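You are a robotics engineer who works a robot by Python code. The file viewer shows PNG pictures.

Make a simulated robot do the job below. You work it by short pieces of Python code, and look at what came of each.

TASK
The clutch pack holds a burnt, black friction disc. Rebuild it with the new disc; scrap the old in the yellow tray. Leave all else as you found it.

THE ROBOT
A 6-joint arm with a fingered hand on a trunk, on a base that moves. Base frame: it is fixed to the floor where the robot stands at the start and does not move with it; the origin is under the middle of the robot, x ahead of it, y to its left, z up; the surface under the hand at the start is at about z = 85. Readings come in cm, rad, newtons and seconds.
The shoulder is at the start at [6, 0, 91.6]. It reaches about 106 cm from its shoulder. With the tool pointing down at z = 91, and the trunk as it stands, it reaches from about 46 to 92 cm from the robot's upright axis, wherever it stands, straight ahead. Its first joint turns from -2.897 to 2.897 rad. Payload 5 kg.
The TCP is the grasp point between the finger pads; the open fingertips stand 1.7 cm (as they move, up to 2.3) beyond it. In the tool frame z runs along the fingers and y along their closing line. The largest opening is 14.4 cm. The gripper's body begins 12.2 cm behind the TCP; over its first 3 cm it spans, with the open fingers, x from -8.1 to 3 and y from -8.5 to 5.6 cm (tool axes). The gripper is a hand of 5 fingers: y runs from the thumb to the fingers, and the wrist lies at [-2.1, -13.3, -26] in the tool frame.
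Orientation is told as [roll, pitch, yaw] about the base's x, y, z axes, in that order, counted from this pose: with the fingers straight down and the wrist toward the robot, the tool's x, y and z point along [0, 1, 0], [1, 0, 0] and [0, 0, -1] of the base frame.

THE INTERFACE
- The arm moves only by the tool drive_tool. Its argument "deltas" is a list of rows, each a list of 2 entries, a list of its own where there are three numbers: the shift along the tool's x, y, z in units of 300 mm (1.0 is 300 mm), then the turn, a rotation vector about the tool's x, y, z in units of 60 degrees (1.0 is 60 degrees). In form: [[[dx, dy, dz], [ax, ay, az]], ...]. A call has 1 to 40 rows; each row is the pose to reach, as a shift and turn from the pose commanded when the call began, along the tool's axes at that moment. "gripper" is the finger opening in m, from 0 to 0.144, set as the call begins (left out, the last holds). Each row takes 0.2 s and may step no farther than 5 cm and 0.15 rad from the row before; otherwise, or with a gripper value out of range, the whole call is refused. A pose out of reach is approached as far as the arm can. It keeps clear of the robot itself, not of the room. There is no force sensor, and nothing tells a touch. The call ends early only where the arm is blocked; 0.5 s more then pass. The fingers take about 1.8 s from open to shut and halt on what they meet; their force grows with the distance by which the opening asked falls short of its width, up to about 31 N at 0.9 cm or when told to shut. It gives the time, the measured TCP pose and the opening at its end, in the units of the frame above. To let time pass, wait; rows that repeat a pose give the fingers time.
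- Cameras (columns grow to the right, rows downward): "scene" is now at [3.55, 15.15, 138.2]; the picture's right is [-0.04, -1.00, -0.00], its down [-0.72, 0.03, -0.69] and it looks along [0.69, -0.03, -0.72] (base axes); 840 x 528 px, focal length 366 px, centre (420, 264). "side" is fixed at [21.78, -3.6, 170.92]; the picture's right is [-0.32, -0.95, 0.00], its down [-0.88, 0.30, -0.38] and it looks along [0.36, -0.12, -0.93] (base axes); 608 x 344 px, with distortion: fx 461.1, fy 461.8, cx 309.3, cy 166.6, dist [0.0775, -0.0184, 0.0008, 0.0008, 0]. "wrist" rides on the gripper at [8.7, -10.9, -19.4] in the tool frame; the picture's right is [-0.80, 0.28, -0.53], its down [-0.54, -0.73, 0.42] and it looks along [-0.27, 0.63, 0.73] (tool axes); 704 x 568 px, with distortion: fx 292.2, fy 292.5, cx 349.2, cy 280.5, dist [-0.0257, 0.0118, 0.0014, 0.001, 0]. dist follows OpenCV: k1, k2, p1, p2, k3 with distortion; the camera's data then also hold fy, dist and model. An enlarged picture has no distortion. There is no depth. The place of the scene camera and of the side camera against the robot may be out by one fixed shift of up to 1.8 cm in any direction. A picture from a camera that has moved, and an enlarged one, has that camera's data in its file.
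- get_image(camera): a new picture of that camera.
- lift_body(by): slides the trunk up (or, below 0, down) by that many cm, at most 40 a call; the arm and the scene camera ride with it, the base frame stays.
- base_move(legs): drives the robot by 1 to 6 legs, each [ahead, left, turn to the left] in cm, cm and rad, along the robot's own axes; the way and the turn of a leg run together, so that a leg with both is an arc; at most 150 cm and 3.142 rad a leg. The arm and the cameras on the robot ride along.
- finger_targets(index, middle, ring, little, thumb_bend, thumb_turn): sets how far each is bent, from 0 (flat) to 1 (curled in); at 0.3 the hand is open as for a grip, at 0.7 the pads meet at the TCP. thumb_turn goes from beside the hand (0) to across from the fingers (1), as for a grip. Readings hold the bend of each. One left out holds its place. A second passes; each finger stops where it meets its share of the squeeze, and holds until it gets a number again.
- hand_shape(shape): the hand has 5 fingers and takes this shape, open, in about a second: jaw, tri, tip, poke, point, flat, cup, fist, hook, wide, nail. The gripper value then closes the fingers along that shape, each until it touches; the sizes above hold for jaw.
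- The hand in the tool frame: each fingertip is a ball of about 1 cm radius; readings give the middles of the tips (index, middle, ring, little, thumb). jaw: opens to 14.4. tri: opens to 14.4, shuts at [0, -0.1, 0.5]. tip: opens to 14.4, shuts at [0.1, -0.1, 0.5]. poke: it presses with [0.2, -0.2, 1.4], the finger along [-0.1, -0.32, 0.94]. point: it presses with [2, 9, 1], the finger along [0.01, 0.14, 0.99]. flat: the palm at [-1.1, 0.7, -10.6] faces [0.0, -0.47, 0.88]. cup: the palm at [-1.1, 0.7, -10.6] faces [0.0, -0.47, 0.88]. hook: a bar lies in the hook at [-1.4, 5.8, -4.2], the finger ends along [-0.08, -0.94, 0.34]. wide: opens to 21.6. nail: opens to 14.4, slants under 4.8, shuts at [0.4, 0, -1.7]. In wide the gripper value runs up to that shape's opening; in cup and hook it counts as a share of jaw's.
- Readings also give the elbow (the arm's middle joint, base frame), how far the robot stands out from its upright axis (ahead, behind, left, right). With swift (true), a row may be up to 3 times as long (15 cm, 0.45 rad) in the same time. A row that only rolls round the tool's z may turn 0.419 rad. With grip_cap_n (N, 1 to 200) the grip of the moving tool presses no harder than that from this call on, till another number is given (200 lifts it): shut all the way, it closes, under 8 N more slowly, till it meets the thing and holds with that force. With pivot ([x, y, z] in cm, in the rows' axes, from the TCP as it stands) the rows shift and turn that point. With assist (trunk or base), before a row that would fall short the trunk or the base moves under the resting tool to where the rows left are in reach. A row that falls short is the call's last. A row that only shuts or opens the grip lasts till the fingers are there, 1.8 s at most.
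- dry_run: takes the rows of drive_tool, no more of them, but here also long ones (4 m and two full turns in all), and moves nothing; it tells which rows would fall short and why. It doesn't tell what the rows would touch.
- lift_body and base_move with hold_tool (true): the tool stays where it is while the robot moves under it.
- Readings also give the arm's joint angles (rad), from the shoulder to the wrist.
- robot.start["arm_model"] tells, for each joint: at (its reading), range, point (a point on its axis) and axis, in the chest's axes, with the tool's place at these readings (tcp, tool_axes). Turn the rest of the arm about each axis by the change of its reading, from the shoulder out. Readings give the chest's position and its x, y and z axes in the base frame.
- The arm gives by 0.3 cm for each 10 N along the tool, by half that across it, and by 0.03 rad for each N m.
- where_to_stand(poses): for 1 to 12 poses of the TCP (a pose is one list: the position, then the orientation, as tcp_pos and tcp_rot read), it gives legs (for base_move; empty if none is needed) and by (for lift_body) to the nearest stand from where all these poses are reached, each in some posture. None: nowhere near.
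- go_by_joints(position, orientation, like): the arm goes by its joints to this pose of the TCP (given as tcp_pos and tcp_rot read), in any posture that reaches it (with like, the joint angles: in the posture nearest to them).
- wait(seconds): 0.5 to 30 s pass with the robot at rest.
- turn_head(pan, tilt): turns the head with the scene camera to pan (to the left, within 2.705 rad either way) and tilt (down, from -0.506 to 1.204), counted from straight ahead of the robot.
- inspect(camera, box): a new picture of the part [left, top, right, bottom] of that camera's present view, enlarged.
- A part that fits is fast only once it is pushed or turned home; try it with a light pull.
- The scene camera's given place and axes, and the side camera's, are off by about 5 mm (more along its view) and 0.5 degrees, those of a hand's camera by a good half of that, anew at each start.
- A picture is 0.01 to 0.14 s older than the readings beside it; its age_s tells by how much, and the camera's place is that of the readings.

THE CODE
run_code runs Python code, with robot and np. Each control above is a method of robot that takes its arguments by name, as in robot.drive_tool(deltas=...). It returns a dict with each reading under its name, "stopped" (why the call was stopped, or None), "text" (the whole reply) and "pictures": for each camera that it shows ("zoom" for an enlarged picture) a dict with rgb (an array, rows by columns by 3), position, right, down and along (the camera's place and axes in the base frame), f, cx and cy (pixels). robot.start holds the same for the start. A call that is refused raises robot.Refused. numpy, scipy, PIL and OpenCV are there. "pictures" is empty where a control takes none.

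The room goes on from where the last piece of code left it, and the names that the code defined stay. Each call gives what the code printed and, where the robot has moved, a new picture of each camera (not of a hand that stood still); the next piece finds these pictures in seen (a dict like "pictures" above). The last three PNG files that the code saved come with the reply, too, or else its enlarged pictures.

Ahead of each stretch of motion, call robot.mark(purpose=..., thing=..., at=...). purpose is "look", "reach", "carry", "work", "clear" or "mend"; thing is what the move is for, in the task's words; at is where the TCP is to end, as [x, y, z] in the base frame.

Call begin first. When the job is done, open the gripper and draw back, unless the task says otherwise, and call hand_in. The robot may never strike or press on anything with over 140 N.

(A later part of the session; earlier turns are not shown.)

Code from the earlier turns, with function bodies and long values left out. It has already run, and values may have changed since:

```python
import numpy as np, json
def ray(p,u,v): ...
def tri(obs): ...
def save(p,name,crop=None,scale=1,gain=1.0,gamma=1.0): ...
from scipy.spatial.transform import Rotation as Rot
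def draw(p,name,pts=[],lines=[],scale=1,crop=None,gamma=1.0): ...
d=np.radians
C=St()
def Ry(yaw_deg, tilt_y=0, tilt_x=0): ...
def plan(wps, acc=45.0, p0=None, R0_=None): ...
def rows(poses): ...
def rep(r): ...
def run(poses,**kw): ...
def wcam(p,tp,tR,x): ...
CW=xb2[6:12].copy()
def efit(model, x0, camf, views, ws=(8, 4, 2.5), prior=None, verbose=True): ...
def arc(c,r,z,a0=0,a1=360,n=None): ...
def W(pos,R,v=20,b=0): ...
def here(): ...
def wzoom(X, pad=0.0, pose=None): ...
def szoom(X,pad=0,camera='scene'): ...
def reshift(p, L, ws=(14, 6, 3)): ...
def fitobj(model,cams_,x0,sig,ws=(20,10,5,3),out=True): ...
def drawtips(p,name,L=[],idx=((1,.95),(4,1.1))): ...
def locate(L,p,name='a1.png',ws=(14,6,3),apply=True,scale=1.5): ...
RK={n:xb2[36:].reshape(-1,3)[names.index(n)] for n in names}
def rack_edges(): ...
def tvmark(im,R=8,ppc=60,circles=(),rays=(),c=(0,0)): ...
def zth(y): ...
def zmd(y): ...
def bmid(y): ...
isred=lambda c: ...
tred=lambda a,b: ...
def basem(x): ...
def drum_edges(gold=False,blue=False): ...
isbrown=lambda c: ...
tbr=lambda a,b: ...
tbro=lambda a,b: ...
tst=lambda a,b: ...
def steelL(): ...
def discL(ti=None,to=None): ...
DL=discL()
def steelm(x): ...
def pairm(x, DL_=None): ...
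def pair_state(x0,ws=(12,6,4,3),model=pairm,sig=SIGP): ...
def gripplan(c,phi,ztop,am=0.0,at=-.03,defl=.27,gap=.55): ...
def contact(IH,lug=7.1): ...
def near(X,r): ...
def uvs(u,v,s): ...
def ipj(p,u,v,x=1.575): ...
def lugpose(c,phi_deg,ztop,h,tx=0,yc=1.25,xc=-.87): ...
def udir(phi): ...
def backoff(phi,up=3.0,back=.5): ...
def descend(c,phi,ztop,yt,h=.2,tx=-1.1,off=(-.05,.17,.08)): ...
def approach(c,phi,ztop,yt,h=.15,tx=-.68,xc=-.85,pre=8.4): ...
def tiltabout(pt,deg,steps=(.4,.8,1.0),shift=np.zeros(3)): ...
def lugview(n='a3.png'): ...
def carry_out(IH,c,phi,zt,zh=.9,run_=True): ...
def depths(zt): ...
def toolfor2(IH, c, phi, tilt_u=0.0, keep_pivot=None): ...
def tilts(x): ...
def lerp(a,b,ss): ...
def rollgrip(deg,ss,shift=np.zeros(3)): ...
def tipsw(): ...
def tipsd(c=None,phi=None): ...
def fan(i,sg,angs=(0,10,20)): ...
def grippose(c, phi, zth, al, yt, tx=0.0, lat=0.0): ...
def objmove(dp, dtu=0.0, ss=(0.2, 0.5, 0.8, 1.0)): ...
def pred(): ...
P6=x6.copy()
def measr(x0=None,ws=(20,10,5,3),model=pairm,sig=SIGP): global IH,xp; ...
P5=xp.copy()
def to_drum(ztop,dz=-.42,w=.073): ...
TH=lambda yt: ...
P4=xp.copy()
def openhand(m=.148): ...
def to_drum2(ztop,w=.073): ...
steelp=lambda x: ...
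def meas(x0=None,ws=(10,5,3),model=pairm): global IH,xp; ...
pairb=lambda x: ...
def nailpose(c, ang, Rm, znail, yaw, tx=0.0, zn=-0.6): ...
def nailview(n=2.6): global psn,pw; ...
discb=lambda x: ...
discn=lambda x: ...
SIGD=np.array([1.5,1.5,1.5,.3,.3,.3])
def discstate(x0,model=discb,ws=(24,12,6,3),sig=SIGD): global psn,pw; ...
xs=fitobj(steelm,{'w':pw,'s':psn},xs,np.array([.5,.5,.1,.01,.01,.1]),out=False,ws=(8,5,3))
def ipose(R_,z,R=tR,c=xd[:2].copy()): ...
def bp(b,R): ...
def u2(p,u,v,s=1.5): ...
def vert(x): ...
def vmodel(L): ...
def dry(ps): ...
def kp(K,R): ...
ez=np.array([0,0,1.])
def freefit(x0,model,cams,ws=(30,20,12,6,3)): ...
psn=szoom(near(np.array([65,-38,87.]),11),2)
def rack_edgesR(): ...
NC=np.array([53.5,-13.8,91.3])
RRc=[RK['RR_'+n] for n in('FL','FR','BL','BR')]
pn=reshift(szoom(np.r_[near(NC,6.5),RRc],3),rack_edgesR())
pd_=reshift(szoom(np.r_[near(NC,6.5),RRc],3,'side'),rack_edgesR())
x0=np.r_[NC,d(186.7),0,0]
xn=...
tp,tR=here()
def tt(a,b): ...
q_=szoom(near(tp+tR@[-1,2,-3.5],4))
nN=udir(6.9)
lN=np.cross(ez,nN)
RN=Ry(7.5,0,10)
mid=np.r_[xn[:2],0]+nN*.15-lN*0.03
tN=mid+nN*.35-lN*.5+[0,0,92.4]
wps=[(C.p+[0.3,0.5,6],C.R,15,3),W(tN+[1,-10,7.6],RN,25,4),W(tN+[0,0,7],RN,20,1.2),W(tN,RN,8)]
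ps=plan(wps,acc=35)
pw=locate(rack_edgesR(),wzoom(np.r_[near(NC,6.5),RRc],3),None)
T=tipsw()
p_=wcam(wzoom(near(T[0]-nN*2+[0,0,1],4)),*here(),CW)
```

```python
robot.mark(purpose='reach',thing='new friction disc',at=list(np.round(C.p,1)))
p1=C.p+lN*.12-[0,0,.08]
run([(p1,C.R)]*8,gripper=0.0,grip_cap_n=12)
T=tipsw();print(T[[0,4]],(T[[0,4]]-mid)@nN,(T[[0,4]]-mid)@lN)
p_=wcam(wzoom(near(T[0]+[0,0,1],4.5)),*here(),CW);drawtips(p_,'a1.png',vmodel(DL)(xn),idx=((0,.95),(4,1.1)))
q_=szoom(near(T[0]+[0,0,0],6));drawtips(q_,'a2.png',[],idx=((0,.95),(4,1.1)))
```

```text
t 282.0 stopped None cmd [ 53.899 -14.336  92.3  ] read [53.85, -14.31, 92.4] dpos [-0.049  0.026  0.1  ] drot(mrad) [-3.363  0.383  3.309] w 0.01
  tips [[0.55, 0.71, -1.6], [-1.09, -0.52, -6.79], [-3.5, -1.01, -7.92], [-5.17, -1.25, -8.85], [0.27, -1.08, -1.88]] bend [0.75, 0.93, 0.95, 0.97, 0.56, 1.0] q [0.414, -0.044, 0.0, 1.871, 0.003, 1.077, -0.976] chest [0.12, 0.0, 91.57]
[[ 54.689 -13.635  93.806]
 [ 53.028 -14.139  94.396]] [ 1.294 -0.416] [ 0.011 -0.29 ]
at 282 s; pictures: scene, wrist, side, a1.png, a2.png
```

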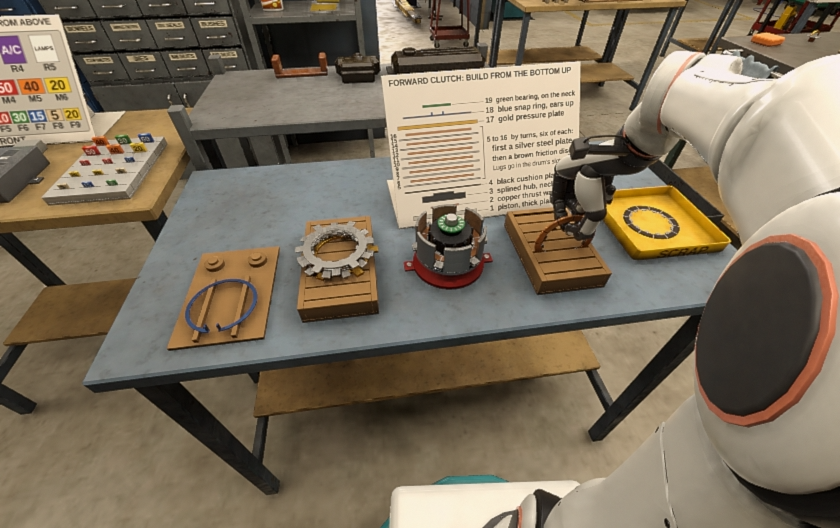

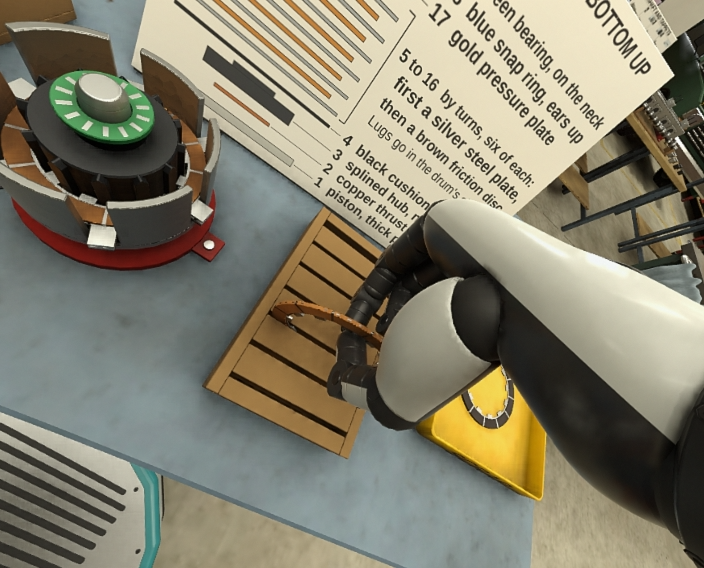

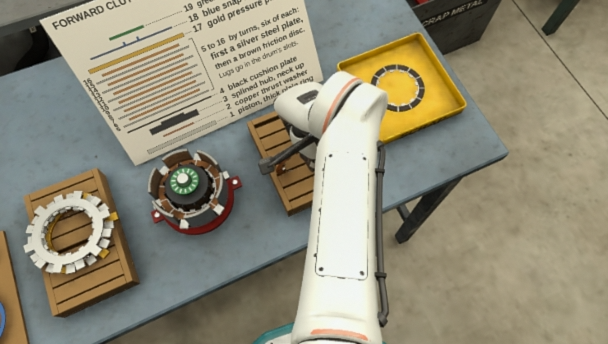

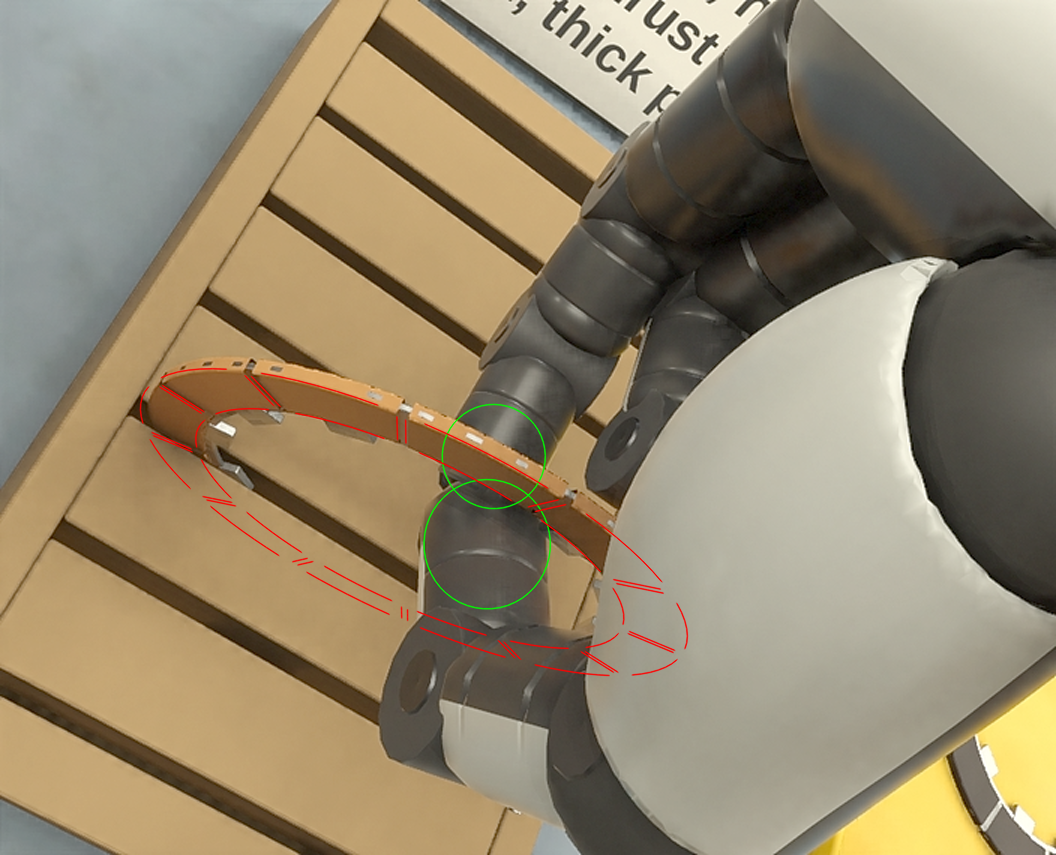

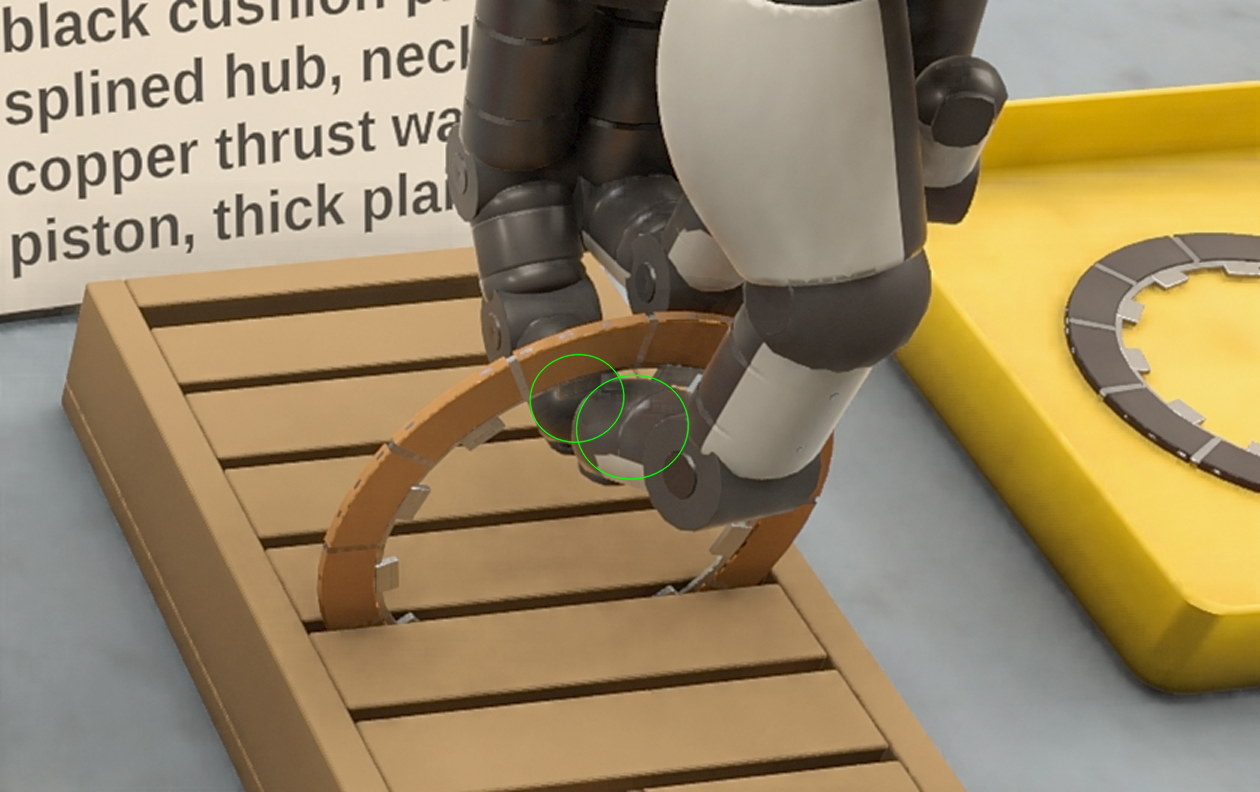

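```python
robot.mark(purpose='reach',thing='new friction disc',at=list(np.round(C.p,1)))
rep(robot.finger_targets(middle=1.0))
T=tipsw();print(T[[0,4]],(T[[0,4]]-mid)@nN,(T[[0,4]]-mid)@lN)
p_=wcam(wzoom(near(T[0]+[0,0,1],4.5)),*here(),CW);drawtips(p_,'a1.png',vmodel(DL)(xn),idx=((0,.95),(4,1.1)))
q_=szoom(near(T[0]+[0,0,0],6));drawtips(q_,'a2.png',[],idx=((0,.95),(4,1.1)))
```

```text
t 283.2 stopped None cmd [ 53.899 -14.336  92.3  ] read [53.85, -14.31, 92.4] dpos [-0.049  0.026  0.1  ] drot(mrad) [-3.363  0.383  3.309] w 0.11
  tips [[0.66, 0.6, -1.6], [-1.41, -0.94, -8.11], [-3.46, -0.92, -8.31], [-5.01, -1.18, -9.18], [0.26, -0.96, -1.84]] bend [0.75, 1.0, 0.97, 0.98, 0.57, 1.0] q [0.414, -0.044, 0.0, 1.871, 0.002, 1.077, -0.976] chest [0.12, 0.0, 91.57]
[[ 54.566 -13.54   93.824]
 [ 53.139 -14.135  94.335]] [ 1.184 -0.304] [ 0.12  -0.299]
at 283 s; pictures: scene, wrist, side, a1.png, a2.png
```

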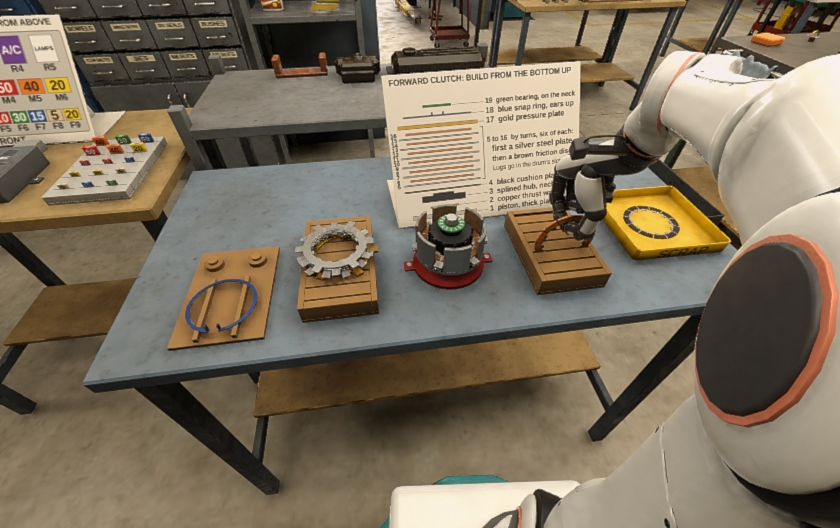

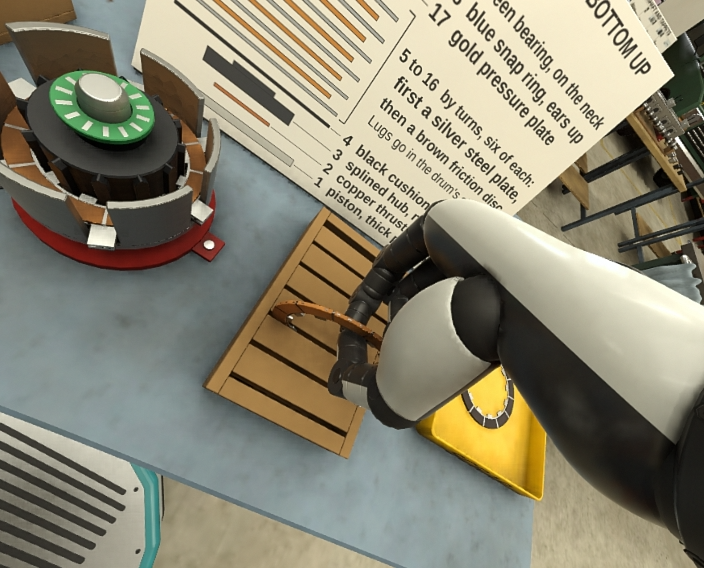

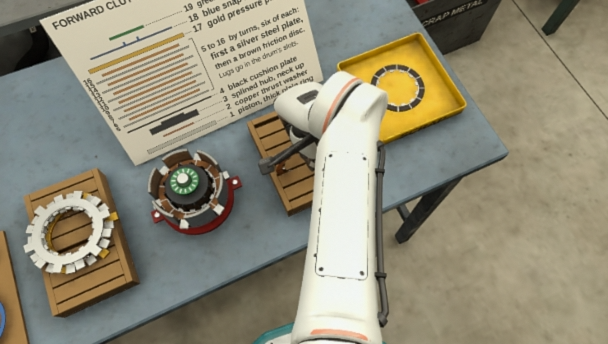

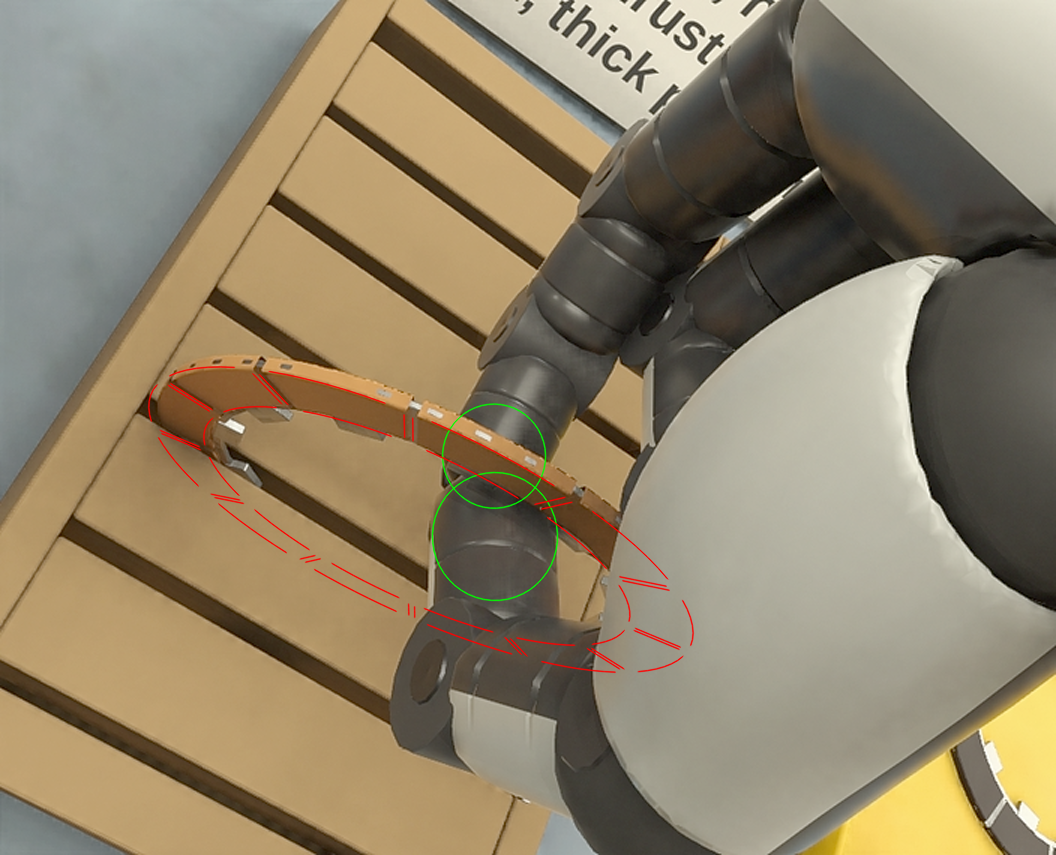

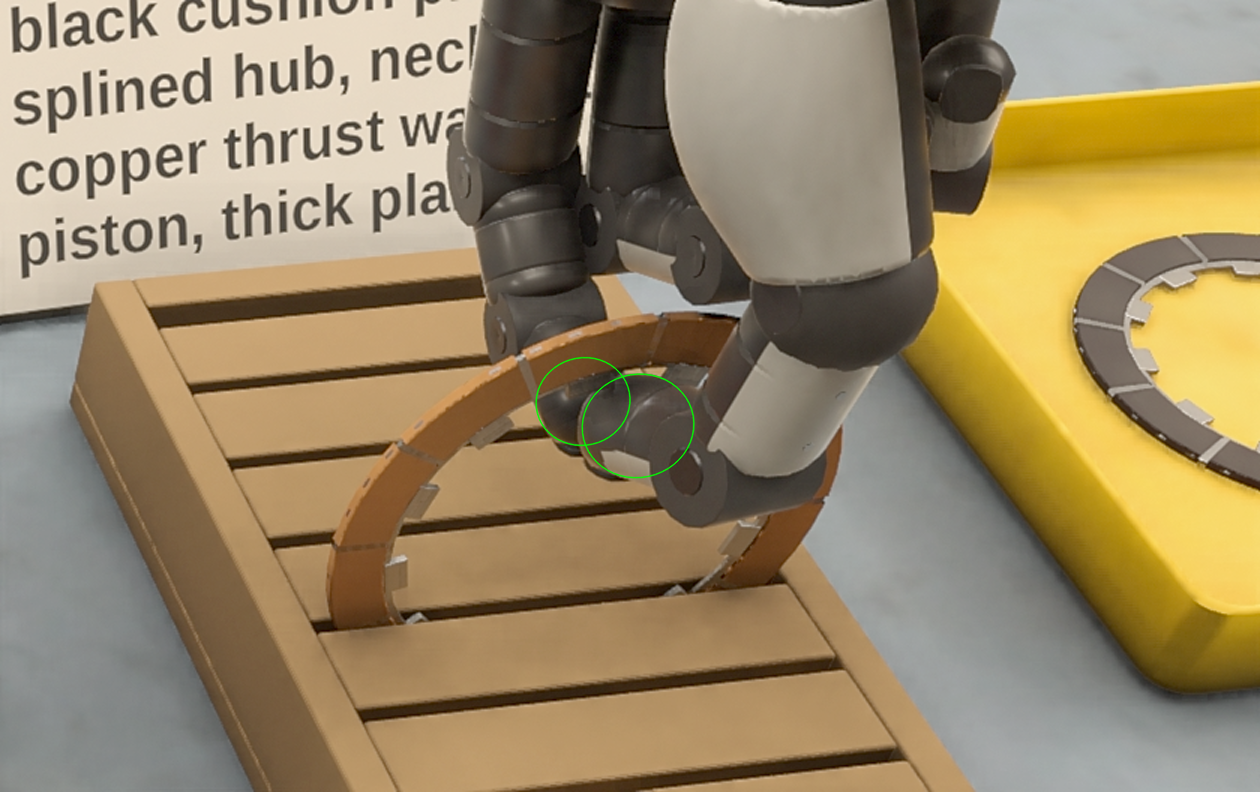

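```python
tp,tR=here()
def onx(p,uv,x):
    o,dd=ray(p,*u2(p,*uv));o=(o-tp)@tR;dd=dd@tR;return o+dd*(x-o[0])/dd[0]
for nm,uv,x in(('mDIP',(692,256),-.5),('mPIP',(590,218),-.4),('iDIP',(497,330),1.45),('iPIP',(461,181),1.45),('ring top groove',(664,316),.5)):
    X=onx(q_,uv,x);Wd=tp+tR@X;print(nm,X,'h',round((Wd-mid)@nN,2),'z',Wd[2].round(2))
o1,d1=ray(p_,*u2(p_,655,312));o2,d2=ray(q_,*u2(q_,590,218))
print((tri([(p_,*u2(p_,655,312)),(q_,*u2(q_,590,218))])[0]-tp)@tR,(tri([(p_,*u2(p_,505,328)),(q_,*u2(q_,497,330))])[0]-tp)@tR)
```

```text
mDIP [-0.5   -0.302 -5.448] h 0.98 z 97.78
mPIP [-0.4    3.509 -4.441] h 4.56 z 96.12
iDIP [ 1.45   3.207 -2.041] h 3.82 z 93.8
iPIP [ 1.45   5.92  -4.387] h 6.89 z 95.64
ring top groove [ 0.5   -1.33  -4.712] h -0.17 z 97.23
[ 0.007  2.893 -4.799] [ 1.653  2.735 -2.302]
at 283 s; pictures: none, as the robot has not moved
```

```python
uS=udir(98.4);S3c=np.array([53.457,28.873,91.18])
RL=Ry(104.4,0,8)
p0=C.p.copy();R0_=C.R.copy()
C.off=np.array([-.08,.12,.03])
Rb=Ry(28,0,10);Rc=Ry(92,0,9)
Kh=S3c+uS*5.9+[0,0,11.1]
ps=[(p0-nN*a+[0,0,b],R0_) for a,b in((.15,.07),(.45,.25),(.9,.62),(1.4,.85),(1.7,1.1),(1.75,1.7))]
wps=[(p0-nN*1.75+[0,0,5],R0_,7,.5),(p0-nN*1.75+[0,0,10],R0_,15,3),(bp([52.6,-4,108],Rb),Rb,22,4),(bp([52.6,22,107.5],Rc),Rc,22,5),(kp(Kh,RL),RL,15,0)]
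ps+=plan(wps,acc=25,p0=ps[-1][0],R0_=R0_);print(len(ps),robot.dry_run(deltas=rows(ps))['text'][:40])
robot.mark(purpose='carry',thing='new friction disc',at=list(np.round(ps[-1][0],1)))
run(ps)
T=tipsw()
pw=locate(rack_edges(),wzoom(np.r_[near(T[0]-[0,0,4],7),arc(S3c,8,0),[RK['LR_FR'],RK['LR_FL']]],3),None)
psn=reshift(szoom(np.r_[near(T[0]-[0,0,4],7),arc(S3c,8,0),[RK['LR_FR'],RK['LR_FL']]],3),rack_edges())
drawtips(pw,'a1.png',[],idx=((0,.95),(4,1.1)));drawtips(psn,'a2.png',[],idx=((0,.95),(4,1.1)))
```

```text
33 every row is in reach
fingertips at the 
t 290.8 stopped None cmd [ 53.662  32.957 100.033] read [53.52, 33.06, 100.27] dpos [-0.142  0.103  0.237] drot(mrad) [-1.821  1.579 -3.403] w 0.11
  tips [[0.66, 0.6, -1.6], [-1.43, -0.96, -8.02], [-3.46, -0.92, -8.31], [-5.01, -1.18, -9.18], [0.26, -0.96, -1.84]] bend [0.75, 1.0, 0.97, 0.98, 0.57, 1.0] q [-0.435, 0.365, 0.0, 1.189, -0.068, 1.806, -1.963] chest [0.09, 0.11, 91.5]
n 142 med 0.08 inl 1.0
tool corr [ 0.052 -0.015 -0.008] [ 0.257 -0.617 -1.07 ] off [-0.028  0.105  0.022] offR [ 1.442 -0.031 -6.471]
n 129 med 0.36 inl 0.98
shift [ 2.305 -0.76 ]
at 291 s; pictures: scene, wrist, side, a1.png, a2.png
```

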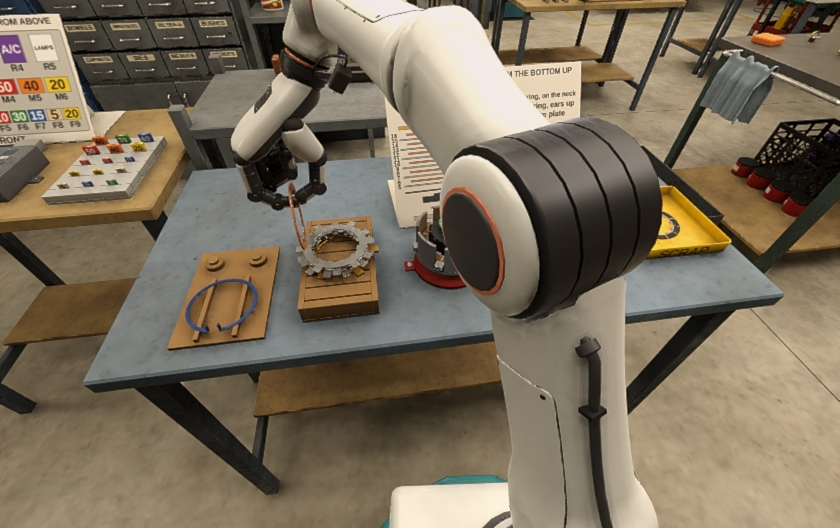

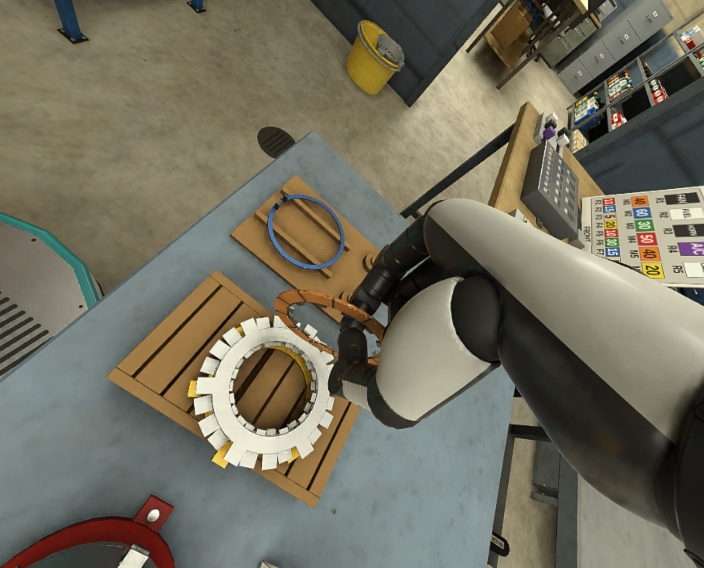

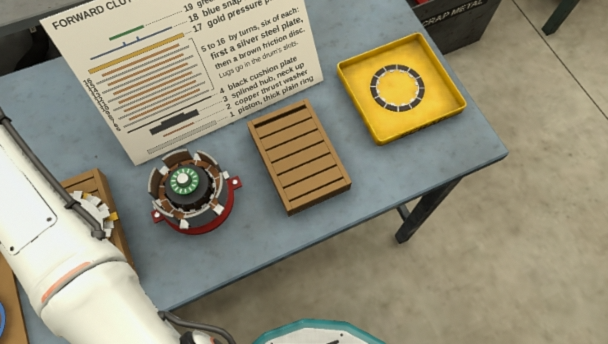

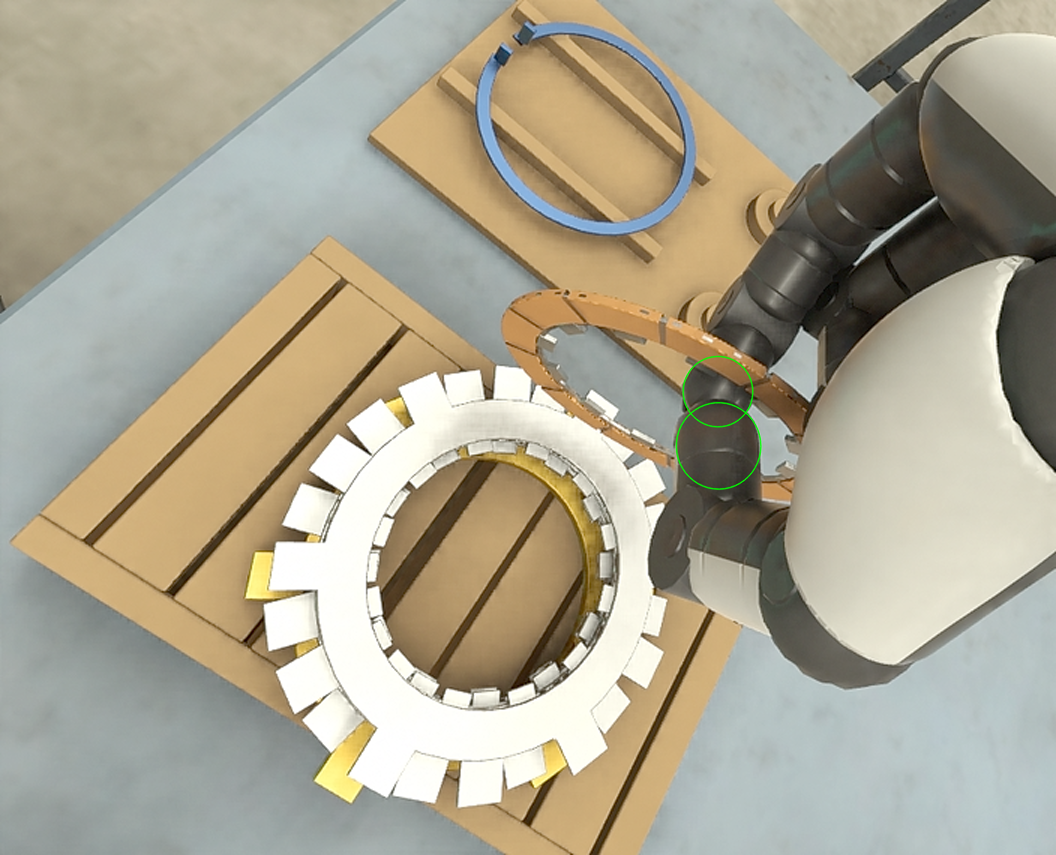

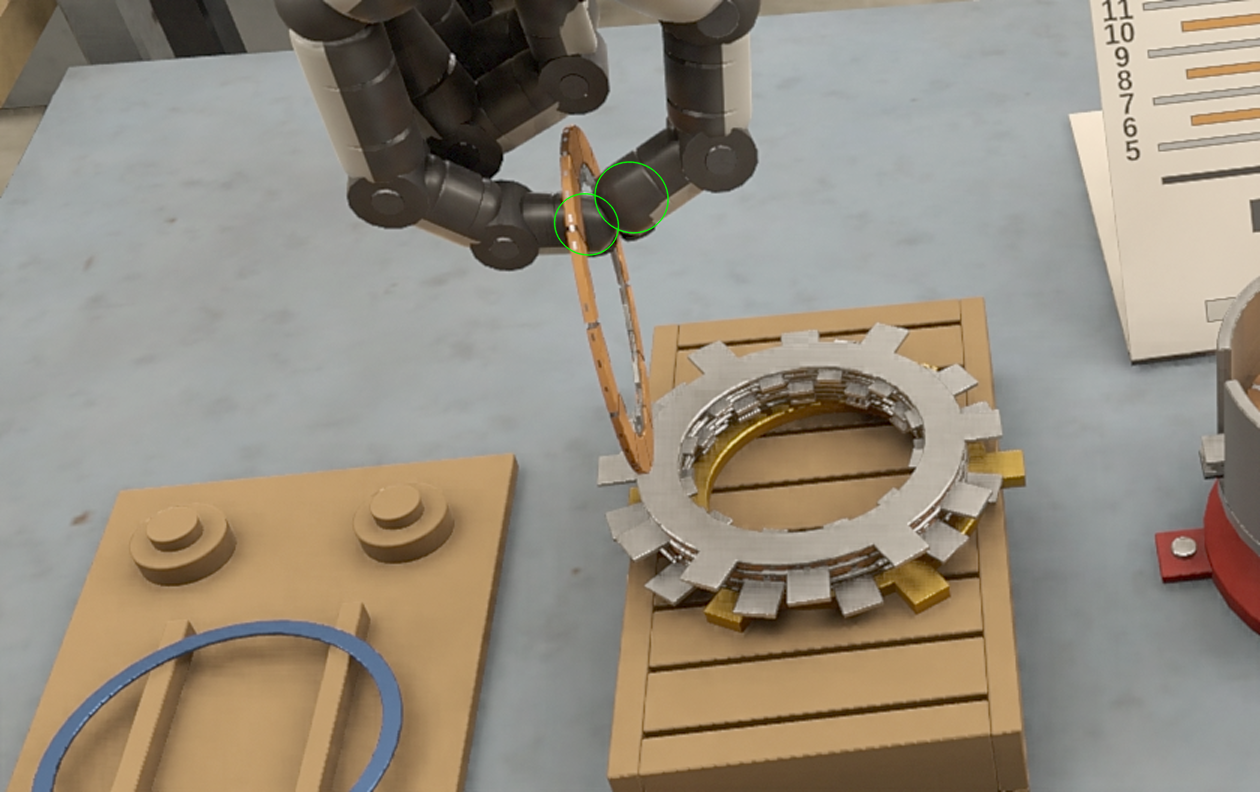

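```python
cams2={'w':pw,'s':psn}
xs2=fitobj(steelm,cams2,xs,SIGD,out=False,ws=(8,5,3));print(xs2[:3],np.degrees(xs2[3:]))
best=None
for az in(280,284,288):
  for sp in(-6,0,6):
    x0=np.r_[T[0]+C.R[:,1]*.3-[0,0,3.3],d(az),0,d(sp)]
    x=efit(vmodel(DL),x0,lambda x,v:cams2[v],['w','s'],ws=(14,8,5,3),prior=lambda x:(x-x0)/np.array([1,1,1,.1,.1,.2]))
    print(x[:3],np.degrees(x[3:]))
xh=x
for p,n in((pw,'a1.png'),(psn,'a2.png')): draw(p,n,lines=[(X,(255,0,0)) for _,X,_ in vmodel(DL)(xh)+steelm(xs2)],scale=1.5,gamma=.8)
print(T[0])
```

```text
n 223 med 0.34 inl 0.94
[53.508 28.75  91.179] [ 0.201 -0.143 98.479]
n 185 med 0.78 inl 0.68
[52.997 33.766 98.262] [280.98    0.838  -8.826]
n 180 med 0.96 inl 0.68
[52.856 33.835 97.731] [279.41   -1.06    1.892]
n 196 med 0.82 inl 0.7
[52.856 33.712 98.359] [280.923   0.789   9.038]
n 188 med 0.81 inl 0.71
[52.769 34.123 97.882] [283.332  -1.026   1.262]
n 211 med 1.0 inl 0.61
[52.853 34.258 97.616] [284.942  -1.701  -1.842]
n 204 med 0.96 inl 0.66
[52.863 34.303 97.652] [285.502  -1.572   9.913]
n 241 med 0.87 inl 0.73
[52.804 34.417 97.704] [287.29   -1.87   -2.795]
n 238 med 0.81 inl 0.76
[52.862 34.454 97.571] [287.474  -1.663  -1.866]
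n 230 med 0.69 inl 0.79
[52.887 34.471 97.47 ] [287.44   -1.543   8.47 ]
[ 52.739  33.703 101.564]
at 291 s; pictures: a1.png, a2.png
```

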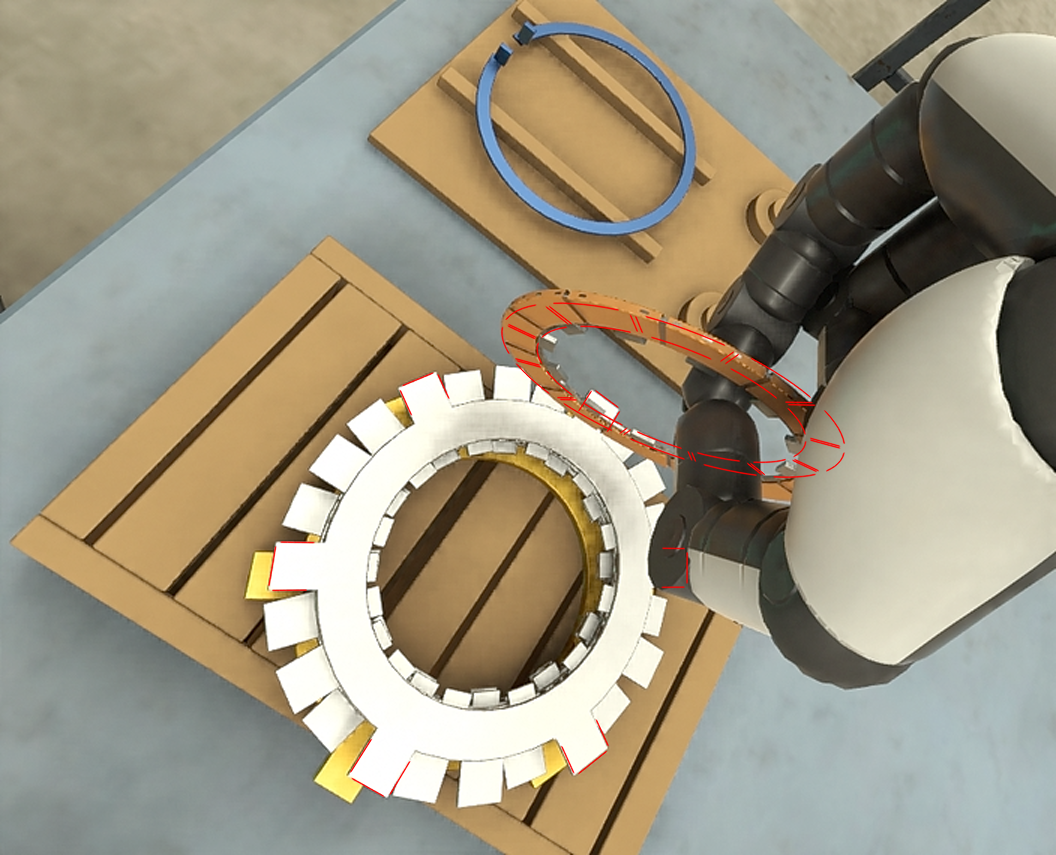

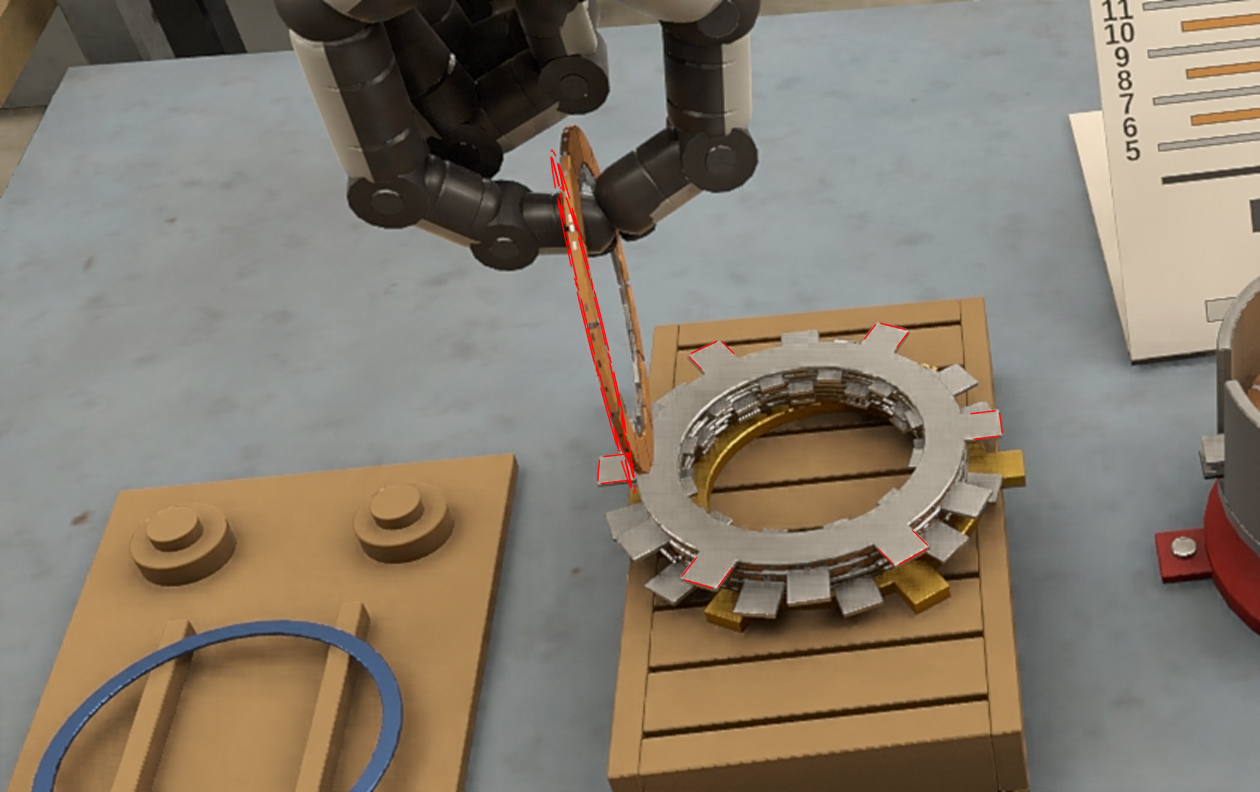

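```python
cc=T[0]-[0,0,3.3]
pw2=wcam(wzoom(near(cc,4.5)),*here(),CW)
psn2=reshift(szoom(np.r_[near(T[0]-[0,0,4],7),arc(S3c,8,0),[RK['LR_FR'],RK['LR_FL']]],3),rack_edges())
cams2={'w':pw2,'s':psn2}
res=[]
for az in(277,280):
  for sp in(-3,0,3):
    x0=np.r_[52.85,33.8,98.26,d(az),0,d(sp)]
    x=efit(vmodel(DL),x0,lambda x,v:cams2[v],['w','s'],ws=(7,5,3),prior=lambda x:(x-x0)/np.array([.3,.3,.1,.1,.03,.2]))
    print(x[:3],np.degrees(x[3:]));res.append(x)
xh=res[4]
for p,n in((pw2,'a1.png'),(psn2,'a2.png')): draw(p,n,lines=[(X,(255,0,0)) for _,X,_ in vmodel(DL)(xh)],scale=1.5,gamma=.8)
```

```text
n 129 med 0.36 inl 0.98
shift [ 2.296 -0.756]
n 145 med 0.97 inl 0.68
[52.742 33.8   98.126] [279.496  -0.022  -2.986]
n 161 med 1.11 inl 0.61
[52.819 33.793 98.077] [279.183   0.415   2.36 ]
n 160 med 0.81 inl 0.66
[52.695 33.77  98.202] [279.328  -0.298   5.311]
n 161 med 0.9 inl 0.72
[52.829 33.686 98.201] [280.866   0.457  -2.939]
n 184 med 0.92 inl 0.7
[52.854 33.702 98.409] [281.124   1.168   0.348]
n 170 med 0.82 inl 0.71
[52.856 33.705 98.391] [281.127   1.215   2.282]
at 291 s; pictures: a1.png, a2.png
```

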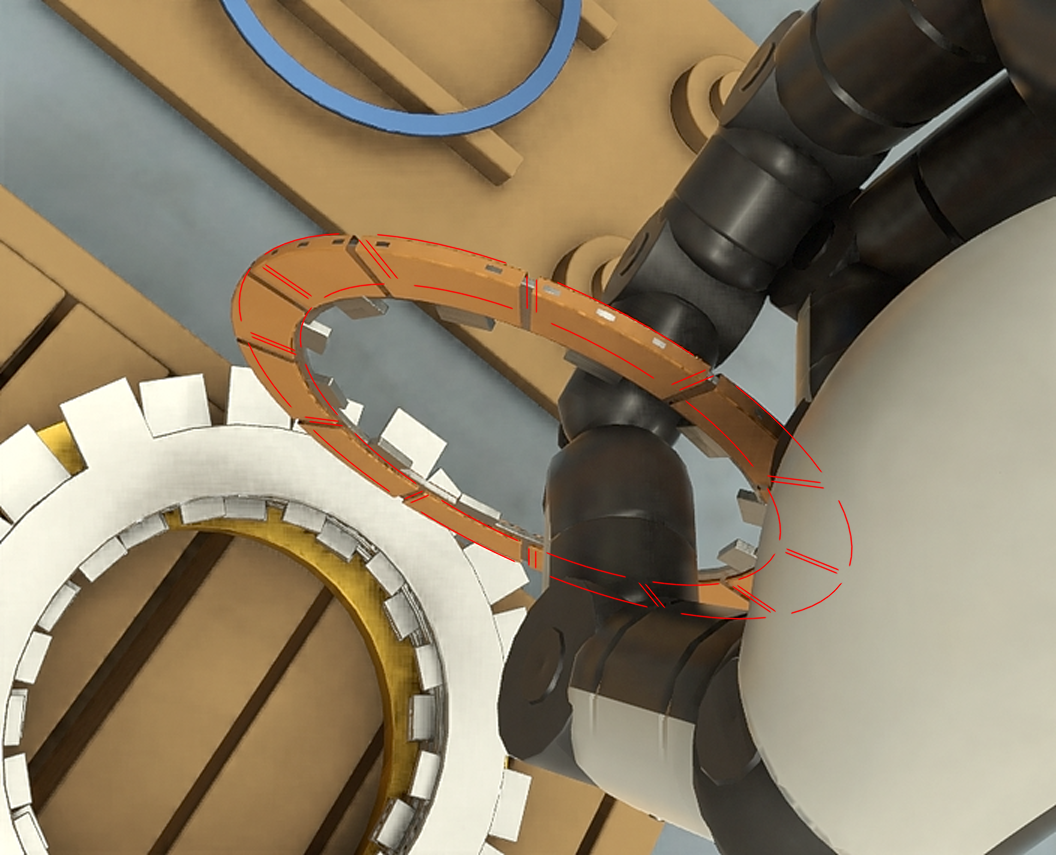

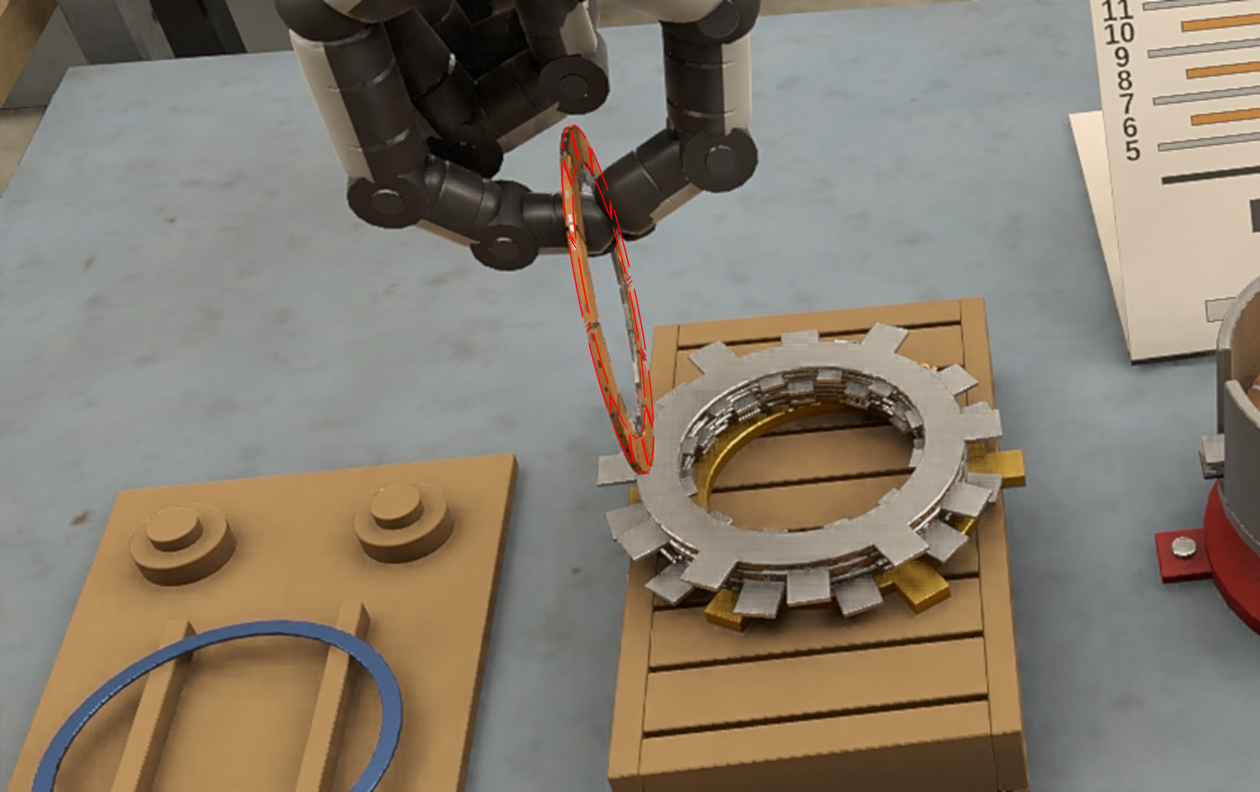

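```python
S3c=np.r_[xs2[:2],91.18];uS=udir(98.5)
ibc=np.array([.66,.6,-1.6])
F=S3c+uS*5.85
RL=Ry(103.0,0,8)
def bq(b,R): return np.array(b)-C.off-R@(ibc)
off=T[0]-(C.p+C.off+C.R@ibc);print(off)
lat=np.cross(ez,uS);dl=(T[0]-np.array([52.83,33.7,98.2]))@lat;print('ball lateral to disc',dl)
wps=[(bq(F+lat*dl*.5+[0,0,9.6],RL),RL,5,.4),(bq(F+lat*dl*.5-uS*.15+[0,0,8.95],RL),RL,3,.3)]
for t,r,tx in((78,8.95,8),(64,9.08,9),(48,9.27,10),(31,9.5,11),(14,9.66,12)):
    R_=Ry(103,0,tx);wps.append((bq(F+lat*dl*.5+r*(-np.cos(d(t))*uS+np.sin(d(t))*ez),R_),R_,6,1.0))
ps=plan(wps,acc=20);print(len(ps))
robot.mark(purpose='carry',thing='new friction disc',at=list(np.round(ps[-1][0],1)))
run(ps)
rv=np.cross(-uS,ez)*d(19)
xd,IHd=discstate(np.r_[F-uS*5.3+[0,0,2.15],rv[0],rv[1],d(98.5)],discn,ws=(30,20,12,6,3))
Rd=(Rot.from_rotvec([xd[3],xd[4],0])*Rot.from_rotvec([0,0,xd[5]])).as_matrix()
T=tipsw();print(T[[0,4]],((T-xd[:3])@Rd)[[0,4]])
```

```text
[-0.052  0.013  0.009]
ball lateral to disc 0.08942986939447159
14
t 294.6 stopped None cmd [54.863 24.406 92.055] read [54.83, 24.41, 92.11] dpos [-0.033  0.004  0.055] drot(mrad) [-1.209  2.732  1.686] w 0.01
  tips [[0.56, 0.54, -1.71], [-1.43, -0.96, -8.02], [-3.46, -0.92, -8.31], [-5.01, -1.18, -9.18], [0.25, -0.79, -1.91]] bend [0.76, 1.0, 0.97, 0.98, 0.57, 1.0] q [-0.319, 0.302, 0.0, 1.454, -0.044, 1.63, -2.058] chest [0.1, 0.09, 91.5]
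n 109 med 0.08 inl 1.0
tool corr [ 0.023 -0.038 -0.023] [-0.141 -0.62   0.266] off [-0.005  0.067 -0.001] offR [ 1.651  1.111 -0.043]
n 91 med 0.3 inl 0.81
shift [ 1.121 -0.176]
n 179 med 0.62 inl 0.8
obj [53.37  29.2   93.457] tilt [-20.685  -2.859] yaw 99.03090695872459 in tool [ 0.387  4.545 -2.391]
[[54.115 25.205 93.616]
 [54.701 24.047 94.086]] [[-3.852 -0.113 -1.298]
 [-5.174 -0.508 -1.297]]
at 295 s; pictures: scene, wrist, side, a1.png, a2.png
```

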